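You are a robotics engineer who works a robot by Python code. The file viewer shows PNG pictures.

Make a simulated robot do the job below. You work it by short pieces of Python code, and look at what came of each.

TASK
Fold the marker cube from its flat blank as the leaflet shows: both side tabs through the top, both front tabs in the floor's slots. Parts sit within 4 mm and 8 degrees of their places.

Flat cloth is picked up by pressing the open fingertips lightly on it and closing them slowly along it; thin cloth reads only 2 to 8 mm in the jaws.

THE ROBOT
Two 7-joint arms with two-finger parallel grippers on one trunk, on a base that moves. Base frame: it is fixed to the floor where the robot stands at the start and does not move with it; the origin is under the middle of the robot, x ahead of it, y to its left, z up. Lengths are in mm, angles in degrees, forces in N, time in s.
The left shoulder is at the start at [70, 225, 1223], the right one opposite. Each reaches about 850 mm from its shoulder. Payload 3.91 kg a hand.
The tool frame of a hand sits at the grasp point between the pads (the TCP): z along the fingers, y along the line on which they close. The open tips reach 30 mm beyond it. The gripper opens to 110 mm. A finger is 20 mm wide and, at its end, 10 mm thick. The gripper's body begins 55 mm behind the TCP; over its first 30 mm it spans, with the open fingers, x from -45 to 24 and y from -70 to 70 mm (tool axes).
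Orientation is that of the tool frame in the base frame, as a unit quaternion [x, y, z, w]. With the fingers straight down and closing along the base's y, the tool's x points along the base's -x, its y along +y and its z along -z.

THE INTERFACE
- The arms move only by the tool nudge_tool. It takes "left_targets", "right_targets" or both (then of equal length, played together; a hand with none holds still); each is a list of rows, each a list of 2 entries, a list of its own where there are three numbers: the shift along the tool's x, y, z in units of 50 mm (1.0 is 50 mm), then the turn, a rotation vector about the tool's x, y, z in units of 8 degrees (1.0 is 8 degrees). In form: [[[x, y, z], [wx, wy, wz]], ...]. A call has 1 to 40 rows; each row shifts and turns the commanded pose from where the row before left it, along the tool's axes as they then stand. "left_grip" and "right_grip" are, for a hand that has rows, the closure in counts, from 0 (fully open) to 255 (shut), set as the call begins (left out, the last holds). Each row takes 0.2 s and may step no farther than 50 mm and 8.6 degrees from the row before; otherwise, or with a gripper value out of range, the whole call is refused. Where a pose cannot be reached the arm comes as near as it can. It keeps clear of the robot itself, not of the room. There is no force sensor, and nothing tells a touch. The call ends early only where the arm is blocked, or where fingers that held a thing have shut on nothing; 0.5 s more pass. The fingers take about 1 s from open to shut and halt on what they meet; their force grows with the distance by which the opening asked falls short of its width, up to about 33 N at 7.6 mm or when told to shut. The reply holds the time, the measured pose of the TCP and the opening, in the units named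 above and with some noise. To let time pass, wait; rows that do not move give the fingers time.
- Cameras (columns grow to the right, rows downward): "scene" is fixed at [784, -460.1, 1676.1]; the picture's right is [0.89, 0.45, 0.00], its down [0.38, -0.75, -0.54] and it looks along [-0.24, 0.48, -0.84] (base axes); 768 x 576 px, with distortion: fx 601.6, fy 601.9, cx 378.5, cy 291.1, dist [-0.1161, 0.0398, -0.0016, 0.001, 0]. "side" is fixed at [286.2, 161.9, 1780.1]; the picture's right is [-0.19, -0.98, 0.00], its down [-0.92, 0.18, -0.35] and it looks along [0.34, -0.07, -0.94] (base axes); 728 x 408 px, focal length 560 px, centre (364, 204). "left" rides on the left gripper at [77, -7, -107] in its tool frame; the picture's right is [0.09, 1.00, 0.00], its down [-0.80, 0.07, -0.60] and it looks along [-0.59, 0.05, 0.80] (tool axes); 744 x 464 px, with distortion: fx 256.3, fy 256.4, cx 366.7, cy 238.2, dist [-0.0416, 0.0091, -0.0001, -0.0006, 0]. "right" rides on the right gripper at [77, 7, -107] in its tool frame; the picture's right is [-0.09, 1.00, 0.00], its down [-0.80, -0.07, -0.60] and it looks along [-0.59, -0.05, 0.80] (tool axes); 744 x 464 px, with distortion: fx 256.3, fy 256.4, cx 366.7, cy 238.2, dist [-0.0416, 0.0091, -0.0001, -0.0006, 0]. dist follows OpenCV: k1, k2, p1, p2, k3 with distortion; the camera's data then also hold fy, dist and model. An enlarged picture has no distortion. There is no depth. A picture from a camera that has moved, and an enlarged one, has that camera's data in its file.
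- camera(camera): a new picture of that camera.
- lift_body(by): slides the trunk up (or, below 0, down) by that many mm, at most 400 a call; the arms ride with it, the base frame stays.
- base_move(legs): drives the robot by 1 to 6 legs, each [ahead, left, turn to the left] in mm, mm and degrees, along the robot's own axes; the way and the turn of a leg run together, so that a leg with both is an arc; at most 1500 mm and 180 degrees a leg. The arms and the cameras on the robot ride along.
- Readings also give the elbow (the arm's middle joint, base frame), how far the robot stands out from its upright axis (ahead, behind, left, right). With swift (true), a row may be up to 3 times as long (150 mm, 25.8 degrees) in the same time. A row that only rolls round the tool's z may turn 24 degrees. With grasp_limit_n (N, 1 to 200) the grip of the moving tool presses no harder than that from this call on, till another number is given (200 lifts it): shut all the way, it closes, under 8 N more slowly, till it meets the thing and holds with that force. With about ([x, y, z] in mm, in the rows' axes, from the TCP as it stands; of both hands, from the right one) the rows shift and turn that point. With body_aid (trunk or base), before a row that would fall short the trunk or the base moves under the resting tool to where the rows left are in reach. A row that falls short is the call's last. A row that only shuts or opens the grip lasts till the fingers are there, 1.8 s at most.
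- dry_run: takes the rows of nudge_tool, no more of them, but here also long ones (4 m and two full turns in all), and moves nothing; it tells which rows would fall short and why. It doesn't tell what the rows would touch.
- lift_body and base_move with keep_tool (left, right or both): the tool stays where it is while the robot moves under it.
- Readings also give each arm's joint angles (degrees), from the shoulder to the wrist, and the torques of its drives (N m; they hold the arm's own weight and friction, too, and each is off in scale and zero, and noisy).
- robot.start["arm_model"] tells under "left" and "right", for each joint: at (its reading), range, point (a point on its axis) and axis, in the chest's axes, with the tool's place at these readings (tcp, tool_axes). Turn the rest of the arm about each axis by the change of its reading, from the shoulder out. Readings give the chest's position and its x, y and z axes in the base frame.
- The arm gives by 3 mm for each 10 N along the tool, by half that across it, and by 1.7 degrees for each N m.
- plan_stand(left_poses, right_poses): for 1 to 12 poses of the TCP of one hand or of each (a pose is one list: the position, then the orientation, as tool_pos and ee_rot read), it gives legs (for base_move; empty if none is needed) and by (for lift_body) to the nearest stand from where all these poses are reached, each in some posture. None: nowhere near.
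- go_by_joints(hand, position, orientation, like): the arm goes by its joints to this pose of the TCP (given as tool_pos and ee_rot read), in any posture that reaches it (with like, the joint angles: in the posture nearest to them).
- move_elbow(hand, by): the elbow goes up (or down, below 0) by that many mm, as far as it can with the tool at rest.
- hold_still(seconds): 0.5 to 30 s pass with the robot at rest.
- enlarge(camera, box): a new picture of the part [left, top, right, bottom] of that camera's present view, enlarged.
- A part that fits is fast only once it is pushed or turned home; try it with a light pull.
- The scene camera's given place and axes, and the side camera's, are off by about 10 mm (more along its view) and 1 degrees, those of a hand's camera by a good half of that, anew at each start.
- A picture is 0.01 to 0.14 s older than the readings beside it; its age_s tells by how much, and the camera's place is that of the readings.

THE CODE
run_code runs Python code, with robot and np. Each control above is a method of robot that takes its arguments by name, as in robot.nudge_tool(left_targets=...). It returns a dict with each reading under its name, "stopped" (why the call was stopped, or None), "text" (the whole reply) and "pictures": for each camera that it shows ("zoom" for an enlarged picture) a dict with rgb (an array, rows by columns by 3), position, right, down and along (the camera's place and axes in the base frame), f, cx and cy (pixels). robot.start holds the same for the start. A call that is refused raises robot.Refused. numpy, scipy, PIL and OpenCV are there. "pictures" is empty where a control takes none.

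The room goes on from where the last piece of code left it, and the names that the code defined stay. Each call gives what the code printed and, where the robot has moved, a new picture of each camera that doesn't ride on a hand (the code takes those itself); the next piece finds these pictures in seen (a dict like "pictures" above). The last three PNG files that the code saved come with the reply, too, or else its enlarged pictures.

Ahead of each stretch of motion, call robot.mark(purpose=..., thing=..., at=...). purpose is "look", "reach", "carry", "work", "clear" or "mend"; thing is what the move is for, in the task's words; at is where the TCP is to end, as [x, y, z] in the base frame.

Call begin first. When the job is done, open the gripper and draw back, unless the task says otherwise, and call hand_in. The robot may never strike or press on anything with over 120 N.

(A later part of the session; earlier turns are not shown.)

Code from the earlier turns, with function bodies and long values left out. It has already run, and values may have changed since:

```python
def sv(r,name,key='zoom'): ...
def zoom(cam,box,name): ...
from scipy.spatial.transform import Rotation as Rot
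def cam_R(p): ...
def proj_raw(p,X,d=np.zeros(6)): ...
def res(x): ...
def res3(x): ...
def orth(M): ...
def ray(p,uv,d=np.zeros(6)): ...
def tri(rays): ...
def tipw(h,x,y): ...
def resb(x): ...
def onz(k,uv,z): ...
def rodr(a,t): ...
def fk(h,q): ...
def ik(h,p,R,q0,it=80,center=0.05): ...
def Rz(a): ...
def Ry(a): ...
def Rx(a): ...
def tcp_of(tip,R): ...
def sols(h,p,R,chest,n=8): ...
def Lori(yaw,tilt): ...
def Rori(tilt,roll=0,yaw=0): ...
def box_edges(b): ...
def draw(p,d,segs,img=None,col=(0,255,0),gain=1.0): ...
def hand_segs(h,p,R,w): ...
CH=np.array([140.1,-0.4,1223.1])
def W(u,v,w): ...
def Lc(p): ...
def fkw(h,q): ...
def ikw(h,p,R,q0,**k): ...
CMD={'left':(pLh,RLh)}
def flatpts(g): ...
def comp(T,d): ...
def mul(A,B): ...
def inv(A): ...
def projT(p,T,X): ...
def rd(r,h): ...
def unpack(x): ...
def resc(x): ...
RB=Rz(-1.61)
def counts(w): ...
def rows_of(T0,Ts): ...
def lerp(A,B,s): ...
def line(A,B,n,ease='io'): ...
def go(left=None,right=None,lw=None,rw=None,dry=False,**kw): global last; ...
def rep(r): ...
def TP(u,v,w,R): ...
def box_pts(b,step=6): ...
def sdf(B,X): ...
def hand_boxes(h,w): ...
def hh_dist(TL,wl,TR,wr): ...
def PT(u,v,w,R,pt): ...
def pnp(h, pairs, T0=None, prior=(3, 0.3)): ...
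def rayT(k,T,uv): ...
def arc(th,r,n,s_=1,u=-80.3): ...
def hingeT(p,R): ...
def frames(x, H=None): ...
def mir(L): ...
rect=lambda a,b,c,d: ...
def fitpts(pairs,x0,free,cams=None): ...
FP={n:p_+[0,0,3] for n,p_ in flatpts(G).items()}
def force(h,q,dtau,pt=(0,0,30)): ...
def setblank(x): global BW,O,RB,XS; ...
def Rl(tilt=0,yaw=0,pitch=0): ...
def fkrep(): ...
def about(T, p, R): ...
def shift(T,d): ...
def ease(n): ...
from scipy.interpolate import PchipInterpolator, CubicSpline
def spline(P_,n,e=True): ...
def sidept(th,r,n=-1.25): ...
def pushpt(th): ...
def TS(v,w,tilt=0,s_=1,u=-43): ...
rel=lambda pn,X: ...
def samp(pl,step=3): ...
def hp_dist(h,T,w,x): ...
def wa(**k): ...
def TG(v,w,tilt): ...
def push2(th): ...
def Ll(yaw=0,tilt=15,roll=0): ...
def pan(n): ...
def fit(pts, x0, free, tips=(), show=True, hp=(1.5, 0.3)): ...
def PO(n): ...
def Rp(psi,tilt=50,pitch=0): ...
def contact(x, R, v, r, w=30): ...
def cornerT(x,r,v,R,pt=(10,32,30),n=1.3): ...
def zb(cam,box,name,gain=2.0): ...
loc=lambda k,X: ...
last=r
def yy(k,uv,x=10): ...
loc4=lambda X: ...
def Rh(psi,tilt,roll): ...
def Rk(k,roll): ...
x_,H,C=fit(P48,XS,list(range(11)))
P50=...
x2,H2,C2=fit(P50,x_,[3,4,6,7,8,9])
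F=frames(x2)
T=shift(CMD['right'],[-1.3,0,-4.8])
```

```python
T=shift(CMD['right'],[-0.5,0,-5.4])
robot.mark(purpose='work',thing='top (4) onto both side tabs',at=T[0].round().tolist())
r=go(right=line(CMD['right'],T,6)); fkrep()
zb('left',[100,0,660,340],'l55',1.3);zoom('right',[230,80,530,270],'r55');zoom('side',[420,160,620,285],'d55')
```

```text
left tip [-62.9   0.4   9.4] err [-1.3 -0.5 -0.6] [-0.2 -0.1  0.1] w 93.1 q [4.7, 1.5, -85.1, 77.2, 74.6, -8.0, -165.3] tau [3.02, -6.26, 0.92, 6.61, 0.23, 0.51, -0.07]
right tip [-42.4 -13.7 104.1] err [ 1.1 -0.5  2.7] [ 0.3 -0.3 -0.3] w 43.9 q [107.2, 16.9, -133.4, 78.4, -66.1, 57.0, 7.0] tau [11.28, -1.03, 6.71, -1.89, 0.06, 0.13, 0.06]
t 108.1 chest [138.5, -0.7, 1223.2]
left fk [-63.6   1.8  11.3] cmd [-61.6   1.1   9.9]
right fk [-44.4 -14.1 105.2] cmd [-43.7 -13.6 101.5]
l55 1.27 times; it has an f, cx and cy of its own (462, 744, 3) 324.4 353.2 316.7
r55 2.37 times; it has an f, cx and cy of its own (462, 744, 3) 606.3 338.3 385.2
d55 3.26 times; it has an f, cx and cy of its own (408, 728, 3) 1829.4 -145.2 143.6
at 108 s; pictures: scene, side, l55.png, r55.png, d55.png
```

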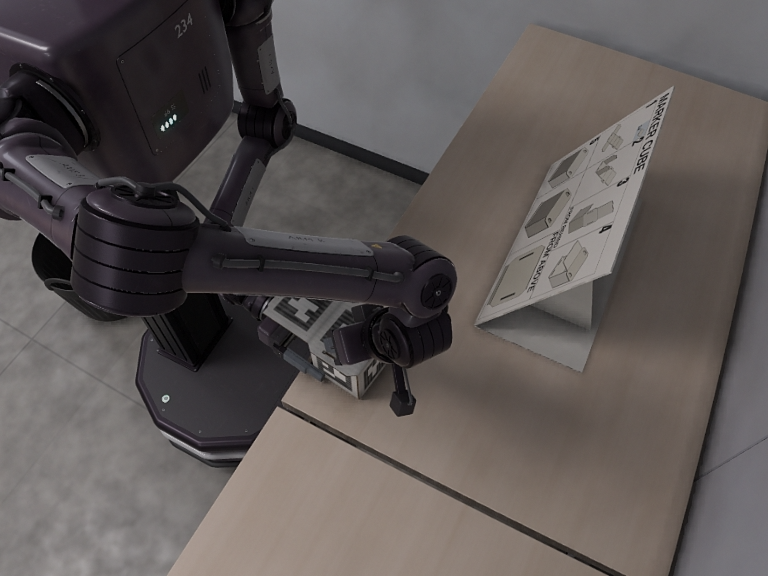

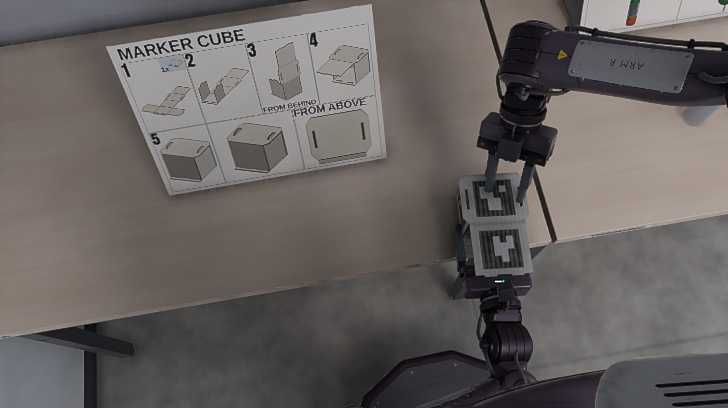

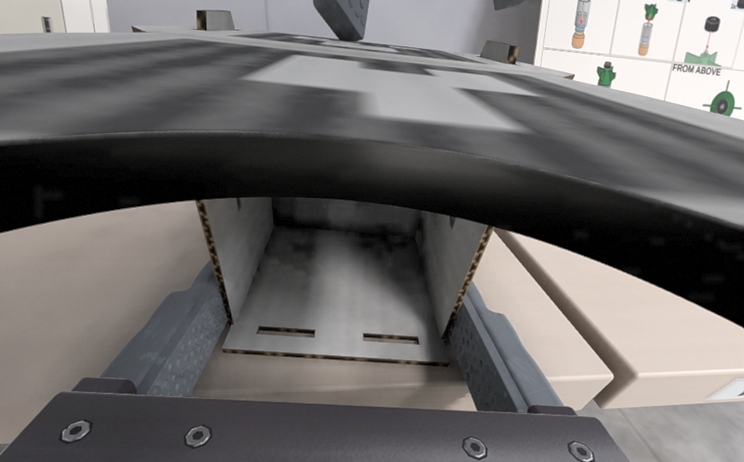

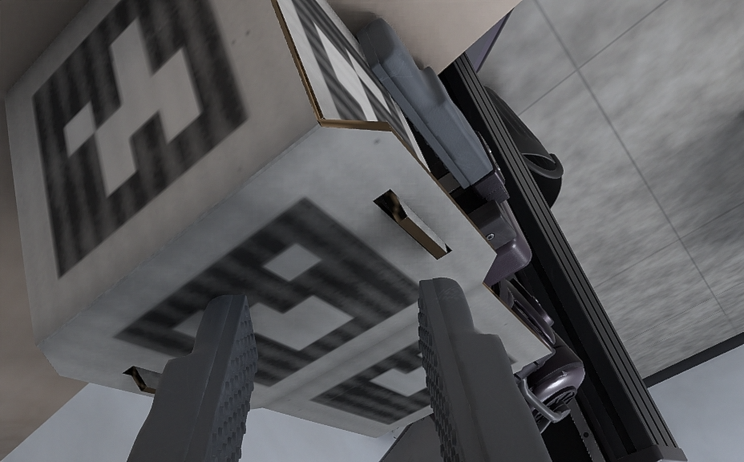

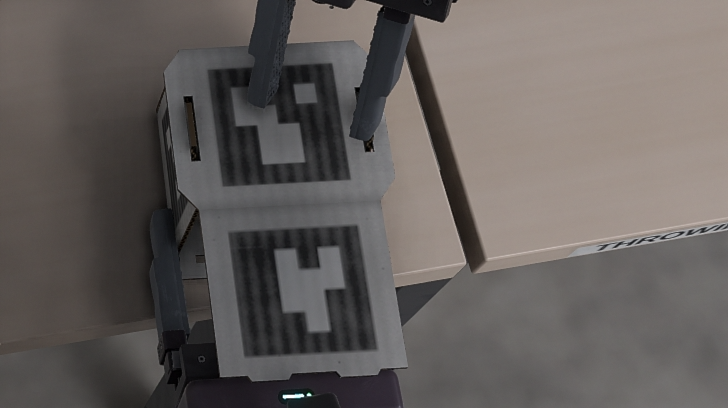

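```python
P55={'d55':{'W1a-':(163,69),'W1b-':(178,187),'W2b-':(393,176),'H451-':(199,210),'H452-':(381,200),'H341-':(178,50),'H342-':(353,41),'E2-':(408,366),'E1-':(218,378),'S1ao-':(183,96),'S1bi-':(202,161),'S1bo-':(191,161),'S2bo-':(376,152)},
'r55':{'H342-':(319,125),'W2a-':(388,130),'W2b-':(497,255),'H452-':(482,283),'S2ai-':(372,201),'S2ao-':(391,189),'S2bo-':(452,250),'S2bi-':(436,260),'S1ao-':(121,373),'S1ai-':(134,365),'W1a-':(57,374),'H341-':(36,346),'E2-':(553,351)},
'l55':{'F1':(222,348),'F2':(448,362),'G1if':(314,337),'G2if':(361,340),'G1of':(256,334),'G2of':(419,344)}}
x_,H,C=fit(P55,np.r_[x2[:9],89,-0.6],[0,1,2,3,4,5,8,9,10]); setblank(x_); F=frames(x_)
print([loc(4,H['right'][0]+H['right'][1]@[10,y,30]).round(1) for y in(22,32,-22,-25,-32)])
print(force('right',last['right_joint angles'],np.array(last['right_joint torques'])-[13.4,0,7.7,-2.4,-0.3,0.55,0]))
keys=[(-64,10.5,7),(-90,17,9),(-112,26,20),(-126,38,33),(-136,54,48),(-142,76,68),(-145,97,90)]
q=np.array(last['left_joint angles']);Ts=[]
for u_,w_,t_ in keys:
    T_=TP(u_,0,w_,Ll(0,t_));Ts.append(T_);q,e,mg,el=ikw('left',*T_,q);print(t_,q.round(),round(e,3),el.round(),hp_dist('left',T_,110,XS),hh_dist(T_,110,H['right'],44))
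print(go(left=Ts,dry=True))
```

```text
x [ 0.2   6.3  -1.15 -0.42 -1.03 -6.82 89.49 89.54 90.85 86.3   1.13]
sd [1.57 0.67 1.12 0.3  1.27 0.16 1.43 1.18 0.55]
res [ 0.6  3.1 -0.   1.8  1.9  0.8  0.4 -0.9 -1.3 -1.   1.2  0.5  0.3 -0.3
 -1.5  0.5  2.  -1.2 -0.4  0.4 -1.6 -0.5 -0.2  0.1 -1.9 -1.1 -0.4  1.3
  1.8 -0.1  0.6 -0.2 -0.1  2.2 -0.3 -1.1 -1.5 -1.4  0.4  0.1  0.8 -0.6
 -0.7 -0.4 -2.7 -0.   0.5  0.2  1.2  1.2 -1.1  0.4  0.1  0.   0.3 -0.5
 -0.2  0.4  0.9  0.4 -0.2 -0.1 -0.7 -0.1]
left true tip [-61.61   0.31   9.73] true-cmd [-0.   -0.75 -0.17] [-0.06  0.01  0.08]
right true tip [-42.96 -14.25 104.42] true-cmd [ 0.71 -0.63  2.9 ] [ 0.2  -0.06 -0.16]
[array([139.5, -39.1, -10.5]), array([144.4, -47.6, -12.7]), array([118.2,  -1.9,  -0.8]), array([116.8,   0.7,  -0.1]), array([113.4,   6.6,   1.4])]
(array([ 0.4, -1.4,  5.9]), array([ 0.17, -0.46, -0.3 , -0.06, -0.03,  0.07,  0.06]))
7 [   5.    2.  -84.   77.   73.   -8. -165.] 0.0 [231. 214. 924.] {0: '9.1tip+', 1: '8.8tip-', 2: '9.1tip+', 3: '62.8tip-', 4: '66.5fin-', 5: '5.6cam', 'tab': 0.1} (86.8, 'Ltip+', 'Rtip+')
9 [   0.    3.  -84.   83.   74.   -7. -170.] 0.0 [209. 223. 923.] {0: '11.3tip+', 1: '9.0tip-', 2: '9.4tip+', 3: '88.1tip-', 4: '64.1fin-', 5: '30.0cam', 'tab': 6.7} (87.4, 'Ltip+', 'Rtip+')
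20 [   6.    5.  -92.   93.   83.  -26. -172.] 0.089 [236. 233. 924.] {0: '24.8tip+', 1: '23.1tip-', 2: '23.3tip+', 3: '107.8tip-', 4: '59.7tip-', 5: '15.3body', 'tab': 16.1} (90.1, 'Ltip+', 'Rtip+')
33 [  10.    3.  -93.  102.   84.  -44. -172.] 0.26 [256. 221. 927.] {0: '44.4tip+', 1: '34.1tip-', 2: '34.3tip+', 3: '119.4tip-', 4: '54.9tip-', 5: '7.0body', 'tab': 29.4} (89.6, 'Ltip+', 'Rtip+')
48 [ 38.  14. -88. 116. -25. -97. -73.] 0.0 [389. 281. 992.] {0: '65.0tip+', 1: '41.6tip-', 2: '41.8tip+', 3: '126.9tip-', 4: '49.4tip-', 5: '7.3fin-', 'tab': 49.4} (85.0, 'Ltip+', 'Rtip+')
68 [  12.    3.  -60.  116.  -18. -106. -112.] 0.0 [280. 226. 932.] {0: '86.3tip+', 1: '45.3tip-', 2: '45.5tip+', 3: '130.4tip-', 4: '43.8tip-', 5: '7.3tip-', 'tab': 75.5} (74.8, 'Lcam', 'Rsbox')
90 [   9.  -13.  -47.  107.   -4. -115. -137.] 0.164 [265. 142. 940.] {0: '103.1tip+', 1: '48.5tip-', 2: '48.6tip+', 3: '132.6tip-', 4: '44.2tip-', 5: '7.9tip-', 'tab': 96.8} (25.8, 'Lcam', 'Rsbox')
left hand would fall short: row 3, 4, 5, 6, 7 (row 3: joint 5, 7 at its end (1 is at the shoulder); short by 8.0 mm and 3.0 degrees; another posture of the arm reaches the last pose; with body_aid the robot looks for a place from which the rows are in reach)
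at 108 s; pictures: scene, side
```

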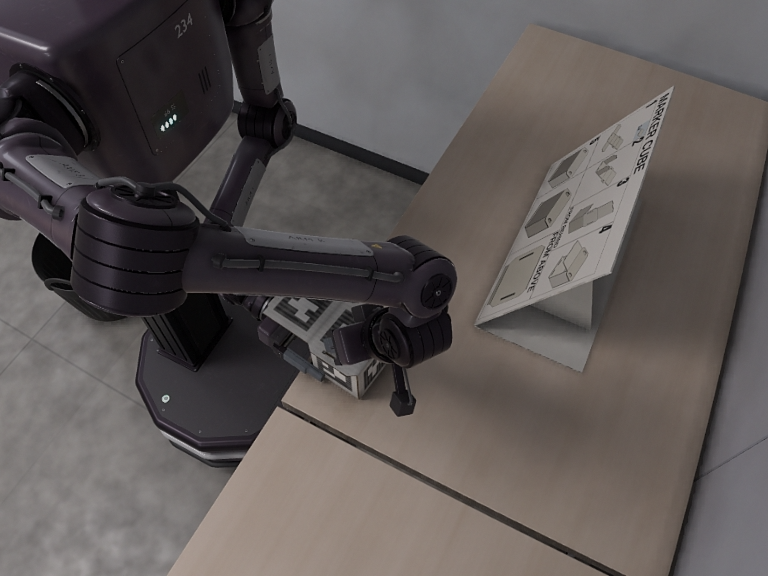

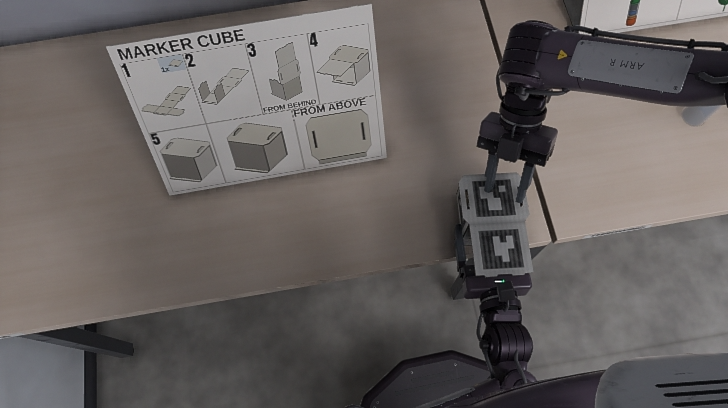

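```python
XS[2:5]=0; XS[0]=-1.5; XS[8:11]=[90,88.5,-0.6]; setblank(XS)
def foldT(t,yaw=0,r=55,flip=0):
    a=np.radians(90-t); T=TP(-87.8-r*np.cos(a)+1.4*np.sin(a),0,91.2-r*np.sin(a)-1.4*np.cos(a),Ll(0,t)@Rz(flip))
    return about(T,[-24,3,0],Rz(-yaw))
def track(Ts,q,dc=np.zeros(3),h='left'):
    out=[]
    for T_ in Ts:
        q,e,mg,el=ikw(h,T_[0]-dc,T_[1],q,it=25,center=0.03); out.append((q,e,mg))
    return out
q0=np.array(last['left_joint angles']); tl=np.arange(0,91,7.5)
for yaw,dc in ((0,(0,0,0)),(8,(0,0,0)),(14,(0,0,0)),(20,(0,0,0)),(28,(0,0,0)),(0,(0,-80,0)),(0,(-60,-100,0)),(0,(-80,0,0)),(0,(0,0,-100)),(0,(0,0,70))):
    o=track([foldT(t,yaw) for t in tl],q0,np.array(dc,float))
    print(yaw,dc,[round(m) if e<4e-3 else -round(e*57) for q,e,m in o],'jump',round(np.abs(np.diff([q for q,_,_ in o],axis=0)).max()),o[0][0].round(),o[6][0].round(),o[-1][0].round())
for flip in (0,180):
  for t in (0,30,60,90):
    T_=foldT(t,flip=flip); print(flip,t,*[(a,b) for a,b,c in sols('left',T_[0],T_[1],CH,16)],sep='\n    ')
```

```text
0 (0, 0, 0) [3, -1, -4, -8, -13, -18, 18, 19, 16, 11, 5, -1, -8] jump 59 [  -2.    2.  -81.   80.   73.    5. -169.] [  58.    8. -118.  113.   45.  -97. -113.] [   9.  -13.  -46.  106.   -5. -115. -136.]
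8 (0, 0, 0) [7, 3, -1, -3, -5, -9, 25, 23, 20, 13, 6, -1, -9] jump 60 [   4.   11.  -87.   87.   70.    1. -165.] [  55.   18. -113.  119.   32.  -87. -112.] [   6.  -13.  -43.  109.   -9. -115. -144.]
14 (0, 0, 0) [11, 7, 5, 2, 1, 4, 21, 20, 21, 15, 7, -1, -9] jump 54 [   9.   18.  -90.   91.   66.   -1. -161.] [  51.   25. -109.  123.   26.  -80. -116.] [   5.  -13.  -41.  110.  -12. -115. -150.]
20 (0, 0, 0) [15, 13, 11, 11, 15, 23, 18, 19, 21, 16, 7, -1, -10] jump 41 [  13.   23.  -94.   94.   62.   -2. -157.] [  48.   33. -102.  126.   11.  -72. -112.] [   4.  -14.  -38.  111.  -15. -115. -157.]
28 (0, 0, 0) [21, 20, 20, 22, 23, 19, 17, 18, 20, 17, 7, -1, -10] jump 44 [  19.   30.  -96.   97.   56.    0. -151.] [  44.   40.  -93.  127.   -5.  -62. -109.] [   3.  -15.  -34.  111.  -19. -115. -165.]
0 (0, -80, 0) [4, 0, -3, -7, -11, -18, -30, 16, 15, 13, 6, -2, -11] jump 57 [  -5.   16.  -78.   93.   70.    6. -168.] [  44.    6. -118.  116.   84.  -80. -172.] [   2.   -7.  -38.  119.   -8. -115. -144.]
0 (-60, -100, 0) [11, 7, 4, 1, 0, 0, 21, 19, 20, 15, 7, -1, -10] jump 53 [   5.   19.  -79.   91.   69.   -2. -161.] [  49.   34. -103.  123.   32.  -81. -118.] [   7.  -11.  -28.  111.  -11. -115. -150.]
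0 (-80, 0, 0) [12, 8, 5, 4, 1, 31, 29, 26, 21, 15, 8, 2, -4] jump 51 [  12.    1.  -84.   72.   72.   -7. -160.] [  45.   16.  -93.  108.   14.  -86. -107.] [  17.  -19.  -36.   93.   -9. -115. -141.]
0 (0, 0, -100) [-10, -16, -23, -32, -42, -55, -64, 3, 0, -6, -13, -21, -28] jump 52 [  11.    5.  -94.   98.   84.  -11. -172.] [   9.  -23.  -75.  117.   84.  -60. -172.] [  20.  -20.  -47.  111.    2. -115. -140.]
0 (0, 0, 70) [11, 11, 7, 4, 0, -1, 17, 28, 26, 22, 16, 10, 4] jump 42 [  -2.   -5.  -78.   59.   73.   12. -156.] [  49.    4. -124.  100.   67.  -88. -130.] [   3.  -11.  -43.  100.  -16. -111. -130.]
0
    0
    (array([-36., -17., -36.,  90.,  15.,  31., 155.]), 6)
    (array([  -2.,    2.,  -81.,   80.,   73.,    5., -169.]), 3)
0
    30
    (array([-32., -10., -57., 107.,  51., -11., 152.]), 13)
    (array([  57.,    5., -110.,  108.,  -42., -100.,  -33.]), 15)
0
    60
    (array([ 101.,  -16., -115.,  111.,  -74.,  -26.,   29.]), 7)
    (array([  20.,   10.,  -68.,  116.,  -23., -100.,  -97.]), 15)
    (array([  34.,   12.,  -88.,  116.,   28., -100., -126.]), 15)
0
    90
    (array([ 106.,   -6., -111.,  101.,  -65.,   12.,    8.]), 17)
180
    0
    (array([  68.,  -17., -144.,   90.,  -17., -113.,  156.]), 2)
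    (array([-17.,  -2., -62.,  85.,  54.,  20.,  -1.]), 21)
180
    30
    (array([  65.,    4., -121.,  110.,   -9.,  -98.,  126.]), 17)
    (array([-21.,  -4., -66., 106.,  62., -18., -21.]), 19)
180
    60
    (array([  23.,   12.,  -73.,  116.,  -10., -100.,   76.]), 15)
180
    90
    (array([ 119.,  -12., -122.,  103.,  -47.,   20., -163.]), 9)
at 108 s; pictures: none, as the robot has not moved
```

```python
OFL=np.array([-1.2,-0.4,0.3]); WL=102; cl0=np.array([-10,WL/2,30.]); cl1=np.array([10,WL/2,30.])
A=CMD['left']; a0=Lc(A[0]+A[1]@cl0); print(a0)
# keys: right pad's lower tip corner (u,v,w), yaw, tilt
key=np.array([[*a0,0.4,7],[-70,-50,6,2,7],[-98,-44,10,10,8],[-116,-5,22,27,10],[-130,48,52,41,13],[-140,68,86,45,14],[-148,52,104,45,14],[-153,15,102,45,14],[-153.5,3,98.5,45,14]])
al=np.r_[0,np.cumsum(np.linalg.norm(np.diff(key,axis=0)*[1,1,1,2,2],axis=1))]
K=PchipInterpolator(al/al[-1],key)(ease(24))
pl=[A]+[PT(*k[:3],Ll(k[3],k[4]),cl0) for k in K]
for T_ in pl[2::2]: print(hp_dist('left',shift(T_,OFL),WL,XS),hh_dist(T_,WL,CMD['right'],44))
def frontT(phi,hw,r=66,v=3):
    a=np.radians(phi); e=np.array([-np.cos(a),0,-np.sin(a)]); n=np.array([-np.sin(a),0,np.cos(a)]); R=Ll(45,14)
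    dx=RB.T@R@(cl1-cl0)
    if dx@n>=0: return PT(*(np.array([-87.8,v,hw])+r*e+1.4*n),R,cl0)
    return PT(*(np.array([-87.8,v+dx[1],hw])+(r-np.hypot(dx[0],dx[2]))*e+1.4*n),R,cl1)
pf_=[frontT(p_,91.2) for p_ in range(0,91,10)]
for p_,T_ in list(zip(range(0,91,10),pf_))[::3]: print(p_,hp_dist('left',T_,WL,wa(a4=90,a5=p_)))
print(go(left=pl+pf_,dry=True))
```

```text
[-63.95618672 -50.25014239  -0.20342427]
{0: '5.0tip+', 1: '5.4tip-', 2: '4.2tip+', 3: '64.0tip-', 4: '63.5fin-', 5: '10.2cam', 'tab': 3.5} (80.8, 'Ltip+', 'Rtip+')
{0: '6.6tip+', 1: '6.1tip-', 2: '3.0tip+', 3: '70.3tip-', 4: '60.5fin-', 5: '18.0cam', 'tab': 7.5} (79.8, 'Ltip+', 'Rtip+')
{0: '7.2tip+', 1: '9.4tip-', 2: '9.2tip+', 3: '79.3tip-', 4: '60.6fin-', 5: '30.1cam', 'tab': 9.7} (85.3, 'Ltip+', 'Rtip+')
{0: '16.8tip+', 1: '21.8tip-', 2: '24.2tip+', 3: '77.3tip-', 4: '57.4tip-', 5: '31.5body', 'tab': 15.0} (88.0, 'Ltip+', 'Rtip+')
{0: '29.2tip+', 1: '41.3tip-', 2: '47.5tip+', 3: '78.6tip-', 4: '55.5tip+', 5: '23.1body', 'tab': 23.8} (89.7, 'Ltip+', 'Rtip+')
{0: '45.2tip+', 1: '40.0tip+', 2: '76.2tip+', 3: '87.9tip-', 4: '48.3tip+', 5: '23.4car+', 'tab': 34.5} (92.8, 'Ltip+', 'Rtip-')
{0: '68.1tip+', 1: '43.9tip+', 2: '102.1tip+', 3: '101.3tip-', 4: '44.0tip+', 5: '12.8tip+', 'tab': 50.5} (99.7, 'Ltip+', 'Rtip-')
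{0: '99.8tip+', 1: '58.3tip+', 2: '118.8tip+', 3: '113.0tip-', 4: '55.4tip+', 5: '11.5tip+', 'tab': 80.2} (110.7, 'Ltip+', 'Rtip-')
{0: '113.8tip+', 1: '65.7tip+', 2: '109.1tip+', 3: '105.4tip-', 4: '61.1tip-', 5: '7.2tip+', 'tab': 97.2} (105.0, 'Ltip-', 'Rtip-')
{0: '111.0tip-', 1: '48.8tip-', 2: '94.6tip+', 3: '92.4tip-', 4: '38.4tip-', 5: '5.8tip+', 'tab': 98.2} (85.5, 'Ltip-', 'Rtip-')
{0: '103.4tip-', 1: '34.8tip-', 2: '85.7tip+', 3: '85.4tip-', 4: '24.7tip-', 5: '3.3tip+', 'tab': 97.1} (73.9, 'Ltip-', 'Rtip-')
{0: '100.3tip-', 1: '29.9tip-', 2: '82.8tip+', 3: '83.2tip-', 4: '20.0tip-', 5: '1.7tip+', 'tab': 96.0} (69.9, 'Ltip-', 'Rtip-')
0 {0: '94.6tip-', 1: '28.8tip-', 2: '80.8tip+', 3: '81.1tip-', 4: '19.2tip-', 5: '0.6tip+', 'tab': 90.0}
30 {0: '63.9tip-', 1: '25.2tip-', 2: '70.9tip+', 3: '71.1tip-', 4: '19.1tip-', 5: '0.7tip+', 'tab': 57.2}
60 {0: '39.4tip+', 1: '25.4tip-', 2: '53.6tip+', 3: '51.2tip-', 4: '39.0tip-', 5: '0.7tip+', 'tab': 24.3}
90 {0: '22.5tip+', 1: '25.5tip-', 2: '37.7tip+', 3: '30.6tip-', 4: '41.5fin+', 5: '0.8tip+', 'tab': 13.3}
every row is in reach
at 108 s; pictures: scene, side
```

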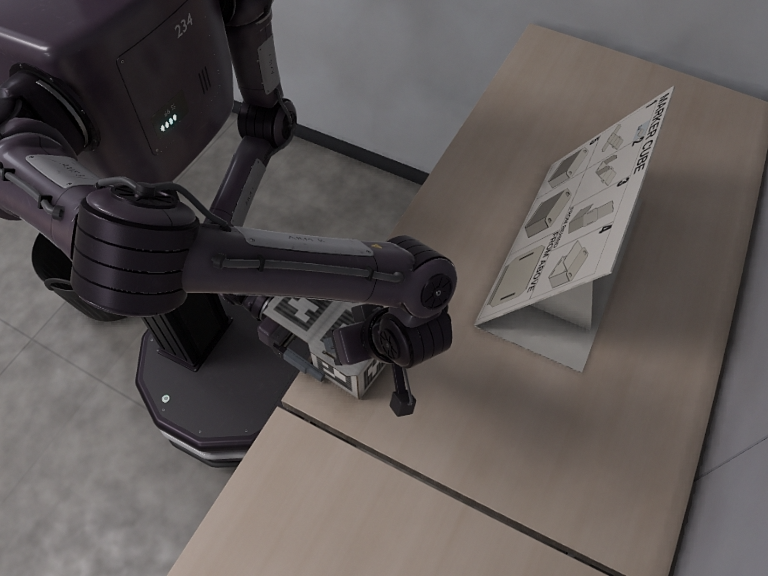

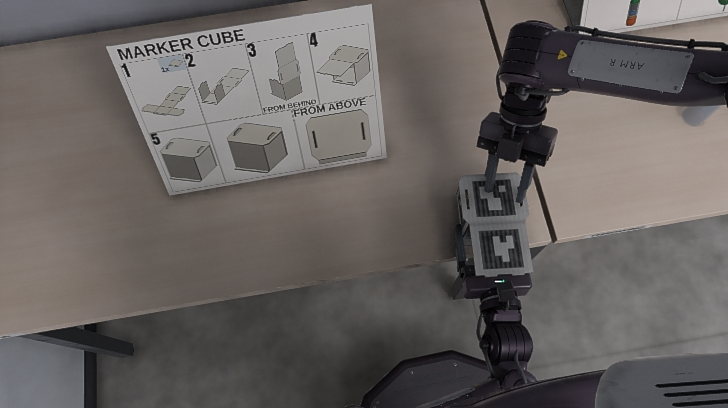

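```python
WL=106; cl0=np.array([-10,WL/2,30.]); cl1=np.array([10,WL/2,30.]); a0=Lc(A[0]+A[1]@cl0)
key=np.array([[*a0,0.4,7],[-71,-52.5,6,1.5,7],[-98,-48,10,9,8],[-116,-5,22,27,10],[-130,50,52,41,13],[-140,71,87,45,14],[-148,54,108,45,14],[-153,15,106,45,14],[-153.5,3,102,45,14]])
al=np.r_[0,np.cumsum(np.linalg.norm(np.diff(key,axis=0)*[1,1,1,2,2],axis=1))]
K=PchipInterpolator(al/al[-1],key)(ease(22))
pl=[PT(*k[:3],Ll(k[3],k[4]),cl0) for k in K]
d=go(left=pl,dry=True);print(d)
if d.startswith('every'):
    robot.mark(purpose='reach',thing='front panel (5)',at=pl[-1][0].round().tolist())
    r=go(left=[A],lw=WL)
    r=go(left=pl,right=line(CMD['right'],shift(CMD['right'],[0,0,-0.9]),3)); fkrep()
    zb('left',[150,40,650,330],'l56',1.2);zoom('right',[230,80,530,270],'r56');zoom('side',[420,160,620,285],'d56')
```

```text
every row is in reach
left tip [-64.3   1.2   9.2] err [-1.1  0.6 -0.8] [-0.2 -0.1  0.2] w 105.9 q [4.7, 1.6, -85.1, 77.2, 74.6, -8.0, -165.2] tau [2.86, -7.4, 0.44, 6.84, 0.18, 0.77, -0.16]
right tip [-43.8 -13.9 104.1] err [ 1.  -0.5  2.7] [ 0.3 -0.3 -0.2] w 43.9 q [107.3, 17.1, -133.3, 78.6, -66.1, 56.9, 7.1] tau [12.18, 0.03, 6.52, -1.99, -0.45, 0.2, 0.04]
t 109.3 chest [138.8, -0.3, 1223.1]
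left tip [-114.    39.6  110.5] err [ 0.5  0.8 -1.1] [ 0.1  0.  -0.1] w 106.0 q [29.8, 52.6, -91.1, 127.5, 24.3, -15.9, -146.6] tau [6.4, 2.32, 5.06, 7.21, 1.0, 0.77, -0.08]
right tip [-43.8 -14.5 104.6] err [ 1.1 -1.1  4. ] [ 0.4 -0.   0. ] w 43.6 q [107.2, 17.0, -133.4, 78.4, -66.1, 57.0, 6.9] tau [11.67, -0.31, 6.2, -2.45, -0.16, -0.16, 0.07]
t 114.6 chest [139.4, 1.0, 1223.6]
left fk [-115.8   38.7  112.4] cmd [-114.3   38.8  111.7]
right fk [-45.5 -14.7 105.2] cmd [-45.  -13.8 100.6]
l56 1.42 times; it has an f, cx and cy of its own (462, 744, 3) 364.4 320.3 310.5
r56 2.37 times; it has an f, cx and cy of its own (462, 744, 3) 606.3 338.3 385.2
d56 3.26 times; it has an f, cx and cy of its own (408, 728, 3) 1829.4 -145.2 143.6
at 115 s; pictures: scene, side, l56.png, r56.png, d56.png
```

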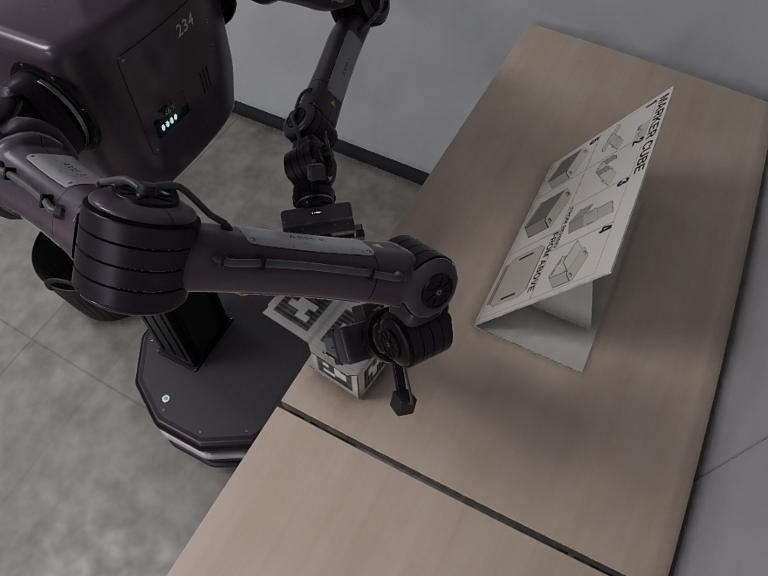

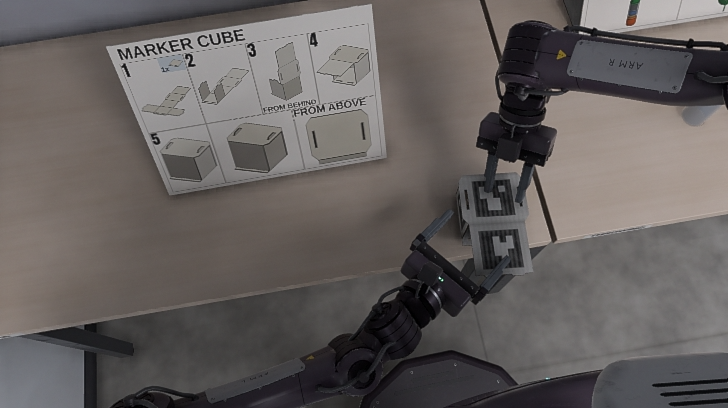

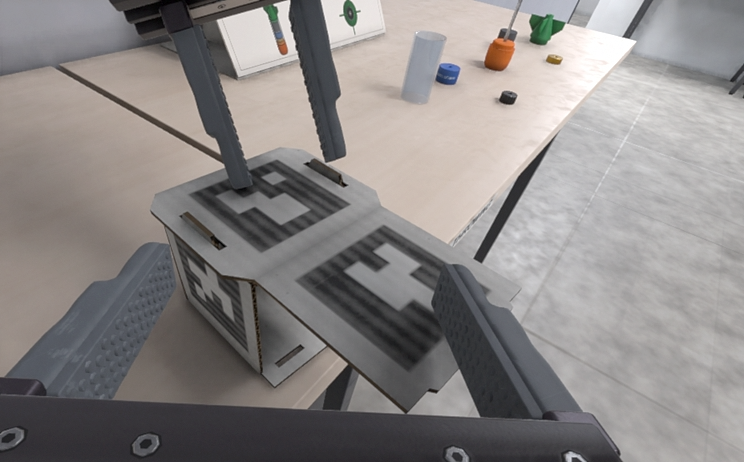

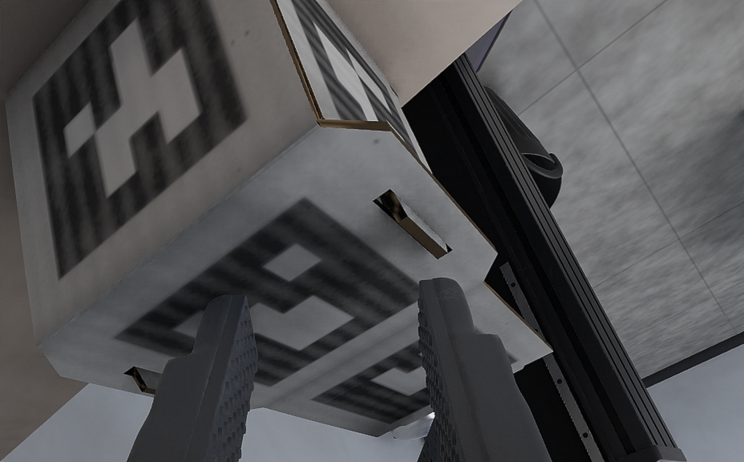

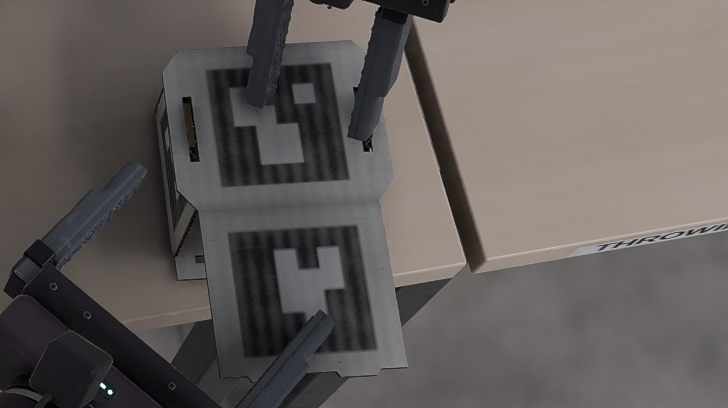

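```python
zb('left',[235,140,415,300],'l57',1.2);zb('scene',[250,285,400,400],'s57',1.4)
```

```text
l57 2.85 times; it has an f, cx and cy of its own (462, 744, 3) 729.9 493.0 283.6
s57 4.96 times; it has an f, cx and cy of its own (576, 768, 3) 2982.2 652.4 30.3
at 115 s; pictures: l57.png, s57.png
```

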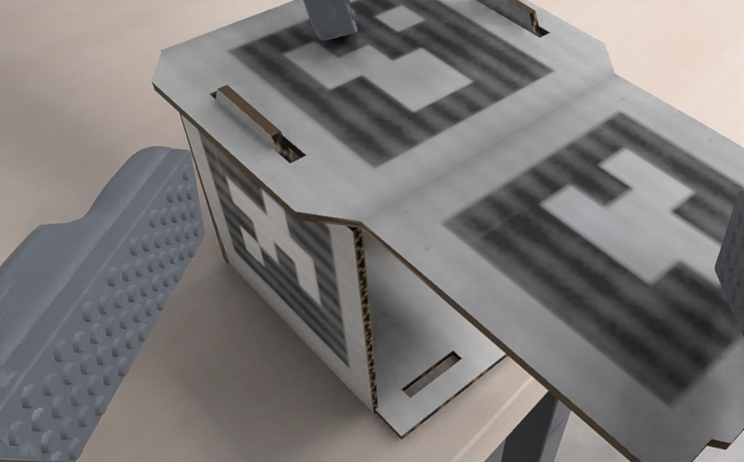

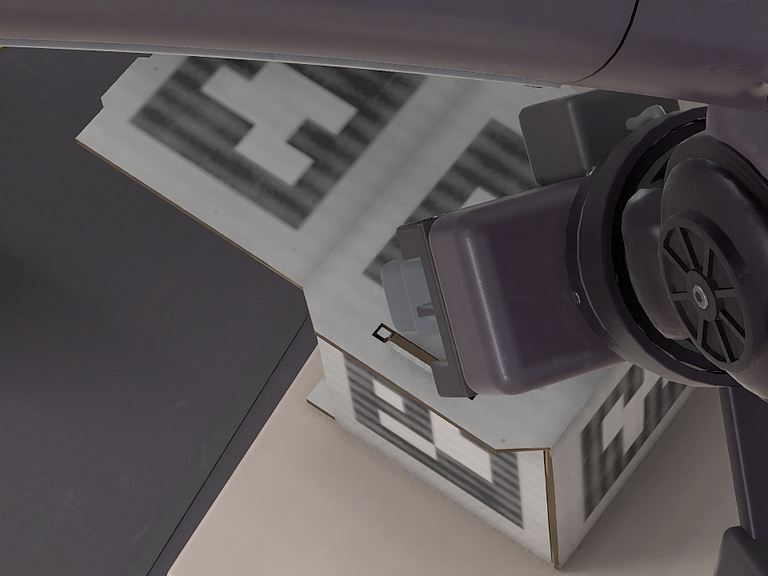

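```python
P56={'d56':{'W1a-':(162,70),'W1b-':(177,188),'W2b-':(392,177),'H451-':(198,211),'H452-':(380,201),'H341-':(177,51),'H342-':(352,41),'E2-':(407,366),'E1-':(217,378),'S1ao-':(182,97),'S1bi-':(200,161),'S1bo-':(190,162),'S2bo-':(374,152),'F1':(177,279)},
'r56':{'H342-':(319,125),'W2a-':(388,130),'W2b-':(497,255),'H452-':(482,283),'S2ai-':(372,201),'S2ao-':(391,189),'S2bo-':(452,250),'S2bi-':(436,260),'S1ao-':(123,373),'S1ai-':(136,365),'W1a-':(58,374),'H341-':(37,346),'E2-':(553,351)},
'l57':{'F1':(401,435),'G1of':(411,398),'G1ob':(401,389),'G1ib':(453,351),'G1if':(463,358),'W1a-':(151,82),'H341-':(162,51),'W1b-':(291,209),'H451-':(359,221),'S1ao-':(209,94),'S1bo-':(290,163),'S1bi-':(307,154),'T1b-':(217,88),'T1b':(227,84),'T1f-':(271,137),'T1f':(282,131),'W2b-':(606,45),'H452-':(615,73)},
's57':{'E2-':(76,138),'H452-':(303,288),'W2b-':(314,331),'W2a-':(497,448),'H342-':(551,448),'F2':(306,398),'S2bo-':(372,334)}}
x_,H,C=fit(P56,XS,[0,1,5,6,8,9,10]); setblank(x_); F=frames(x_)
print(loc(0,F[4][0]+F[4][1]@[180,0,1.63]))
x3,_,_=fit(P56,XS,[0,1,2,3,4,5,6,8,9,10]);F=frames(x3);print(loc(0,F[4][0]+F[4][1]@[180,0,1.63]))
```

```text
x [-2.3   7.83  0.    0.    0.   -6.59 89.63 89.54 90.43 88.24  0.28]
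sd [0.27 0.15 0.11 0.16 0.17 0.29 0.48]
res [ 0.4  2.7  0.1  1.9  1.6  0.4  0.6 -0.8 -1.5 -1.2  1.   0.  -0.2 -0.
 -0.6  0.9  3.1 -0.4 -0.5  0.1 -0.6  0.5 -0.1  0.  -1.1 -0.5 -0.  -0.2
 -0.1  2.2  1.8  0.4  0.3 -1.1 -0.3  1.2 -0.3 -1.  -1.4 -1.3  0.2 -0.5
  0.8 -1.2 -1.8 -0.4 -3.8 -0.   0.6  0.4  1.4  1.7 -0.3  1.3 -0.5  1.
 -0.9  0.5 -0.1  0.4  0.3 -0.7 -0.5  0.8  0.8 -1.3  0.7 -2.3  4.3  2.1
  1.5 -2.1 -0.2 -0.1 -1.4  0.1 -1.3  0.6  1.1  1.4  0.7  1.3 -0.  -1.
 -1.3  0.3 -0.7 -1.5 -0.2 -0.8  1.3  0.6  0.6 -1.9  0.6 -0.6 -2.   1.2
 -3.  -2.   1.5  0.9 -0.1  1.7]
left true tip [-114.86   38.66  111.07] true-cmd [-0.54 -0.11 -0.63] [ 0.39 -0.01  0.01]
right true tip [-44.32 -13.84 104.57] true-cmd [ 0.7  -0.09  3.95] [ 0.52 -0.27 -0.01]
[-88.24799965   0.          93.09588627]
x [-2.66  7.5   0.04 -0.19  0.47 -6.6  89.71 89.54 90.63 88.16  0.7 ]
sd [0.26 0.32 0.4  0.18 0.21 0.12 0.16 0.18 0.27 0.47]
res [ 0.3  2.8  0.1  1.7  1.8  0.   0.6 -1.1 -1.3 -1.6  0.8  0.2 -0.2 -0.1
 -0.6  0.5  3.  -0.6 -0.6  0.1 -0.6  0.3 -0.2 -0.1 -1.  -0.9  0.7  0.1
 -0.3  1.9  1.7  0.2  0.4 -0.7 -0.1  1.7 -0.3 -1.1 -1.5 -1.4  0.3 -0.3
  0.8 -0.9 -1.7 -0.4 -3.7 -0.   0.7  0.3  1.4  1.5 -0.5  0.8 -0.4  0.9
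 -0.8  0.5 -0.   0.3  0.5 -0.7 -0.4  0.7  1.  -0.7  1.  -1.6  4.2  2.4
  1.4 -1.9 -0.1  0.5 -1.4  0.5 -1.3  0.9  0.9  0.9  0.5  0.8 -0.4 -2.
 -1.7 -0.6 -0.7 -1.3 -0.1 -0.6  1.5  0.4  0.8 -2.3  0.8 -0.9 -1.8  1.5
 -2.7 -1.5 -0.1  0.4  0.1  1.6]
left true tip [-113.52   37.52  111.26] true-cmd [-0.33 -0.1  -0.44] [0.18 0.22 0.03]
right true tip [-43.21 -15.26 104.55] true-cmd [ 0.89 -0.08  3.93] [ 0.29 -0.11 -0.02]
[-88.55955714  -0.          92.90232227]
at 115 s; pictures: none, as the robot has not moved
```

```python
OFL=np.array([-0.8,-0.2,-0.3])
phis=78*ease(18)
pf_=[shift(frontT(p_,np.interp(p_,[0,12,30,48,76],[93,92.5,91,91,95.5])),-OFL) for p_ in phis]
pf_=[lerp(CMD['left'],pf_[2],k) for k in(.12,.4,.72)]+pf_[2:]
pr=[shift(CMD['right'],[0,0,z]) for z in np.interp(np.arange(len(pf_)),[11,16],[0,0.6])]
d=go(left=pf_,right=pr,dry=True);print(d)
robot.mark(purpose='work',thing='fold the front (5) down',at=pf_[-1][0].round().tolist())
r=go(left=pf_,right=pr); fkrep()
zb('left',[220,10,660,300],'l58',1.2);zb('scene',[270,300,400,405],'s58',1.4);zoom('side',[435,165,585,265],'d58')
```

```text
every row is in reach
left tip [-63.   38.9  40. ] err [-0.1 -0.1 -1.1] [0.1 0.2 0. ] w 106.4 q [29.9, 44.6, -89.6, 109.7, 22.1, -7.2, -141.7] tau [8.97, 1.31, 6.73, 6.74, 1.71, 0.72, -0.02]
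right tip [-43.  -15.7 104.1] err [ 1.  -0.8  2.9] [ 0.1 -0.1 -0.1] w 43.6 q [107.2, 17.1, -133.2, 78.7, -66.0, 56.6, 7.3] tau [12.18, -0.16, 6.68, -1.85, -0.37, 0.52, 0.0]
t 118.6 chest [139.9, 0.9, 1223.5]
left fk [-66.2  38.1  42.1] cmd [-62.9  39.   41.2]
right fk [-45.1 -15.5 104.8] cmd [-44.1 -15.2 101.2]
l58 1.52 times; it has an f, cx and cy of its own (462, 744, 3) 388.8 253.0 363.7
s58 5.44 times; it has an f, cx and cy of its own (576, 768, 3) 3270.8 623.1 -48.7
d58 4.08 times; it has an f, cx and cy of its own (408, 728, 3) 2286.8 -231.7 159.1
at 119 s; pictures: scene, side, l58.png, s58.png, d58.png
```

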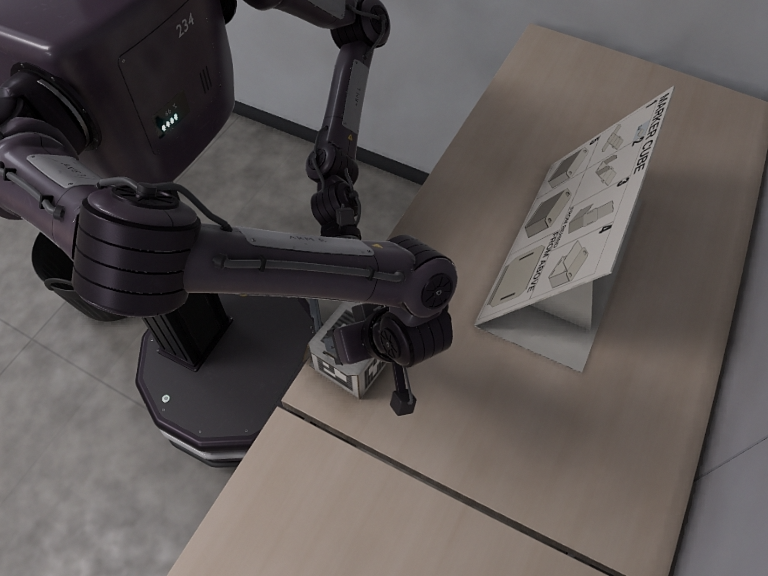

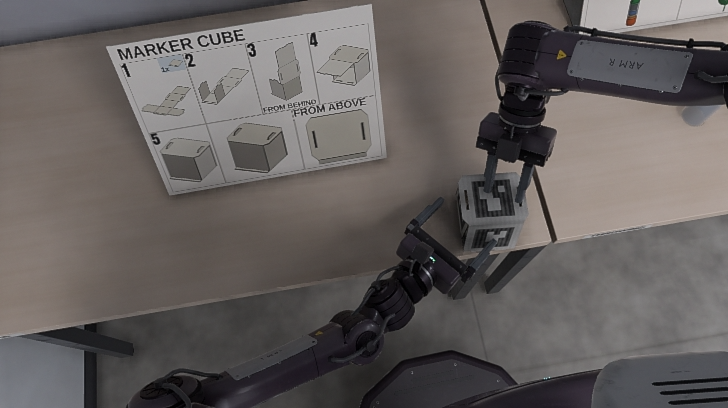

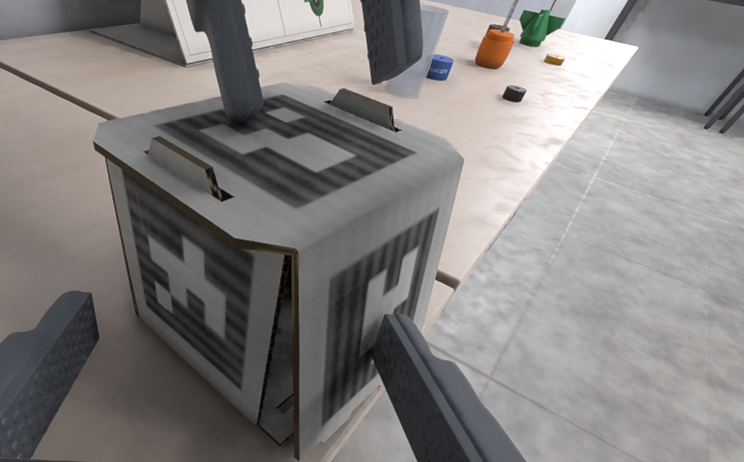

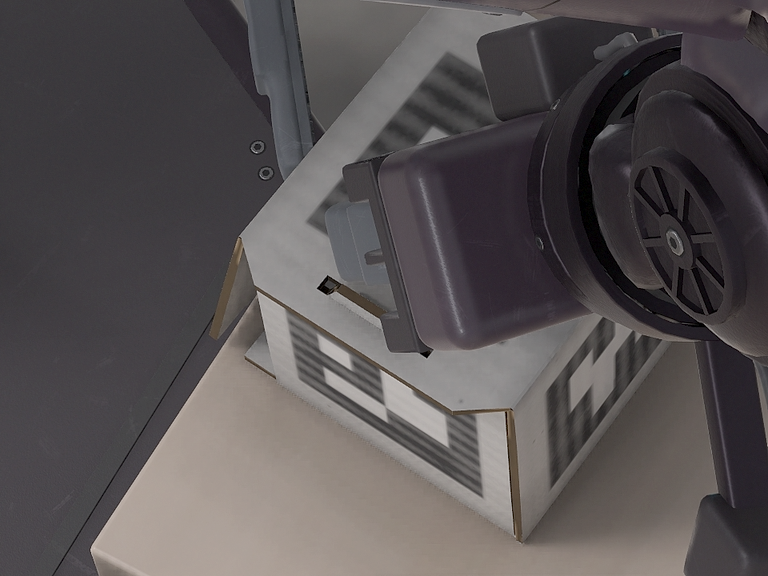

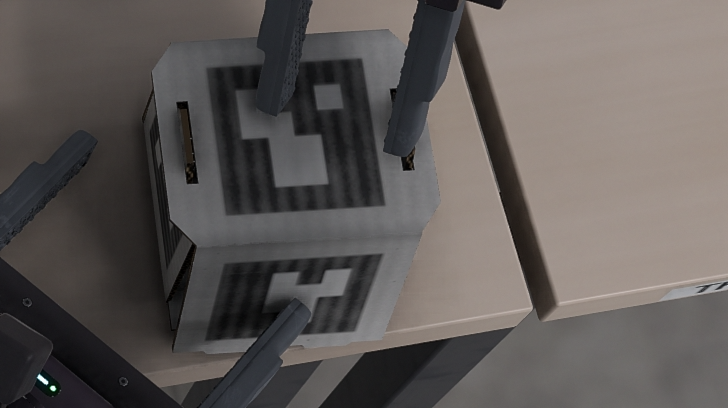

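```python
zb('left',[340,225,480,320],'l59',1.4);zb('left',[290,80,440,200],'l60',1.4)
```

```text
l59 4.81 times; it has an f, cx and cy of its own (462, 744, 3) 1231.9 160.4 63.9
l60 3.76 times; it has an f, cx and cy of its own (462, 744, 3) 964.1 377.9 605.6
at 119 s; pictures: l59.png, l60.png
```

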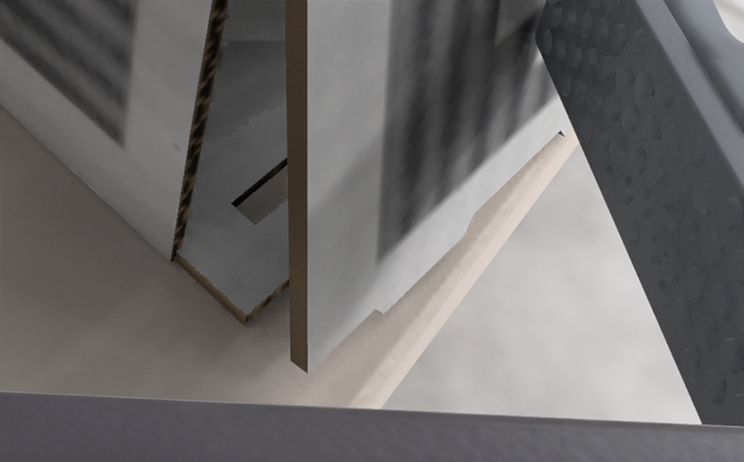

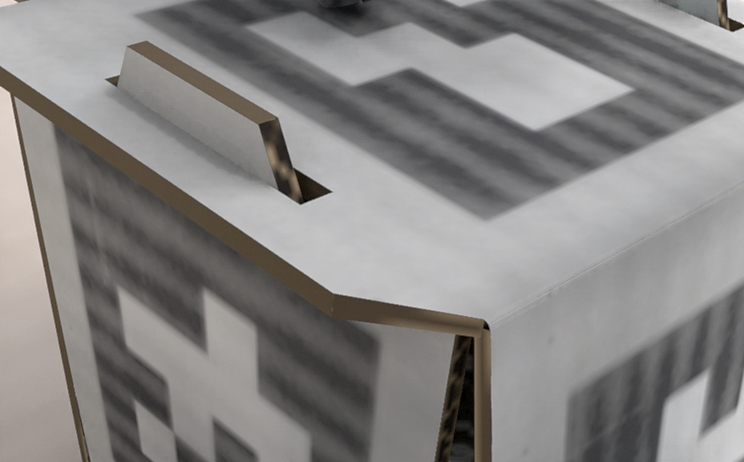

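```python
P58={'l59':{'F1':(247,315),'F1-':(244,324),'G1ob':(231,202),'G1of':(254,225),'E1':(290,360),'E1-':(308,374),'K1o0-':(376,309),'K1o-':(384,315)},
'l60':{'S1ao-':(104,79),'S1bo-':(301,206),'S1bi-':(334,191),'T1b-':(126,45),'T1b':(145,40),'T1f-':(258,124),'T1f':(277,117),'W1b-':(335,293),'W1b':(332,316),'H451-':(485,319)},
'l58':{'W1a-':(93,141),'H341-':(99,123),'W2b-':(443,140),'S2bo-':(402,130),'T2f':(388,107),'T2b':(336,90)},
's58':{'H452-':(240,236),'W2b-':(254,286),'W2a-':(452,410),'H342-':(512,408),'F2':(243,356),'S2bo-':(316,288),'E2-':(209,336),'E2':(217,340)},
'd58':{'W1a-':(151,70),'W1b-':(170,218),'W2b-':(440,203),'H451-':(196,247),'H341-':(170,44),'H342-':(388,30),'S1ao-':(176,102),'S1bi-':(199,184),'S1bo-':(186,184),'S2bo-':(416,171),'E1-':(173,351),'E2-':(383,338)}}
x_,H,C=fit(P58,wa(a4=90,a5=78),[0,1,2,3,4,5,6,7,8,9,10]); F=frames(x_)
def state(x):
    global F
    F=frames(x); print('hinge45',loc(0,F[4][0]+F[4][1]@[180,0,1.63]).round(2),'tab in',loc(0,F[5][0]+F[5][1]@FP['K1o']).round(2),'tab out',loc(0,F[5][0]+F[5][1]@PO('K1o')).round(2))
    print('L corners on front',[loc(5,H['left'][0]+H['left'][1]@c_).round(1) for c_ in(cl0,cl1)],'R on top',[loc(4,H['right'][0]+H['right'][1]@[10,y,30]).round(1) for y in(-25,)])
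state(x_)
```

```text
x [-2.57  7.43  0.43 -0.36  0.23 -6.36 89.51 89.89 90.45 90.47 75.81]
sd [0.21 0.27 0.32 0.16 0.16 0.14 0.12 0.67 0.13 0.21 0.21]
res [-1.  -0.2 -0.8  0.8  0.   1.   1.9 -0.4  2.  -0.   0.9 -1.6 -3.6  2.4
 -0.1 -0.9 -0.  -0.2 -2.3 -1.  -2.3  0.8  0.6  1.2  0.9  1.  -1.1 -1.1
 -0.6 -0.8  0.3  1.4  1.6  2.2  0.3 -3.1 -0.2 -1.1  0.8 -2.4  2.4 -0.6
 -0.3  0.1 -1.1  1.2  2.1 -0.3  2.   0.7  0.1 -1.6 -0.2  0.  -2.  -2.2
  0.1 -0.3  0.7  1.2  0.8 -0.6  0.2  1.1  1.   1.4  0.2  1.7  0.4 -0.4
  0.9 -1.9  1.5 -0.2  1.  -0.1 -0.2  0.2 -0.9 -0.4  0.1  0.4 -1.4 -1.1
  0.9  1.1 -0.9  0.9]
left true tip [-65.08  38.72  41.57] true-cmd [-2.18 -0.25  0.34] [-0.33  0.26 -0.24]
right true tip [-44.1  -15.18 101.22] true-cmd [-0.  0.  0.] [0. 0. 0.]
hinge45 [-88.29  -0.    89.6 ] tab in [-107.66   30.6     1.49] tab out [-110.34   30.6     2.13]
L corners on front [array([240.1,   3.5,  -0.7]), array([220.5,   0.1,  -1.8])] R on top [array([117.2,   0.4,   2.6])]
at 119 s; pictures: none, as the robot has not moved
```

```python
x_[2:5]=0; setblank(x_)
A=CMD['left']; c_=Lc(A[0]+A[1]@cl1); print(c_)
def tiltL(T,d): return T[1]@Rot.from_rotvec([0,-np.radians(d),0]).as_matrix()
print((RB.T@tiltL(A,8))[:,2],(RB.T@A[1])[:,2])
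pl=[PT(*(c_+[du,0,dw]),tiltL(A,dt),cl1) for du,dw,dt in((.3,0,1.3),(.9,-.1,4),(1.5,-.1,6.7),(1.9,.3,8),(2,1.3,8),(2,2.7,8),(2,4.2,8),(2,5.5,8),(2,6.3,8),(2,6.5,8))]
pr=[shift(CMD['right'],[0,0,z]) for z in np.interp(np.arange(len(pl)),[4,8],[0,0.5])]
robot.mark(purpose='work',thing="lift the front's tabs over the floor's lip",at=pl[-1][0].round().tolist())
r=go(left=pl,right=pr); fkrep()
zb('left',[320,190,490,320],'l61',1.4);zb('left',[270,40,440,180],'l62',1.4);zb('scene',[270,300,400,405],'s61',1.4)
```

```text
[-98.44439074   0.41988071  50.93924924]
[ 0.65304449 -0.65818143 -0.37460659] [ 0.68340953 -0.68878532 -0.2419219 ]
left tip [-62.9  40.4  48.4] err [-1.3  0.3  0.3] [ 0.1  0.  -0.2] w 106.5 q [35.0, 46.2, -89.3, 114.8, 13.7, -18.0, -137.1] tau [9.96, 2.24, 7.79, 6.47, 1.99, 0.58, 0.06]
right tip [-42.7 -15.  104. ] err [ 1.1 -0.6  2.4] [ 0.2 -0.3 -0.1] w 44.1 q [107.1, 17.2, -133.2, 78.7, -66.0, 56.6, 7.3] tau [11.79, -0.02, 6.53, -2.06, -0.55, 0.55, -0.06]
t 120.8 chest [139.9, 1.0, 1224.0]
left fk [-64.3  39.8  49. ] cmd [-61.5  40.4  48.2]
right fk [-45.3 -15.6 104.2] cmd [-43.9 -14.7 101.7]
l61 3.51 times; it has an f, cx and cy of its own (462, 744, 3) 899.1 234.8 170.7
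l62 3.18 times; it has an f, cx and cy of its own (462, 744, 3) 815.7 410.0 647.4
s61 5.44 times; it has an f, cx and cy of its own (576, 768, 3) 3270.8 623.1 -48.7
at 121 s; pictures: scene, side, l61.png, l62.png, s61.png
```

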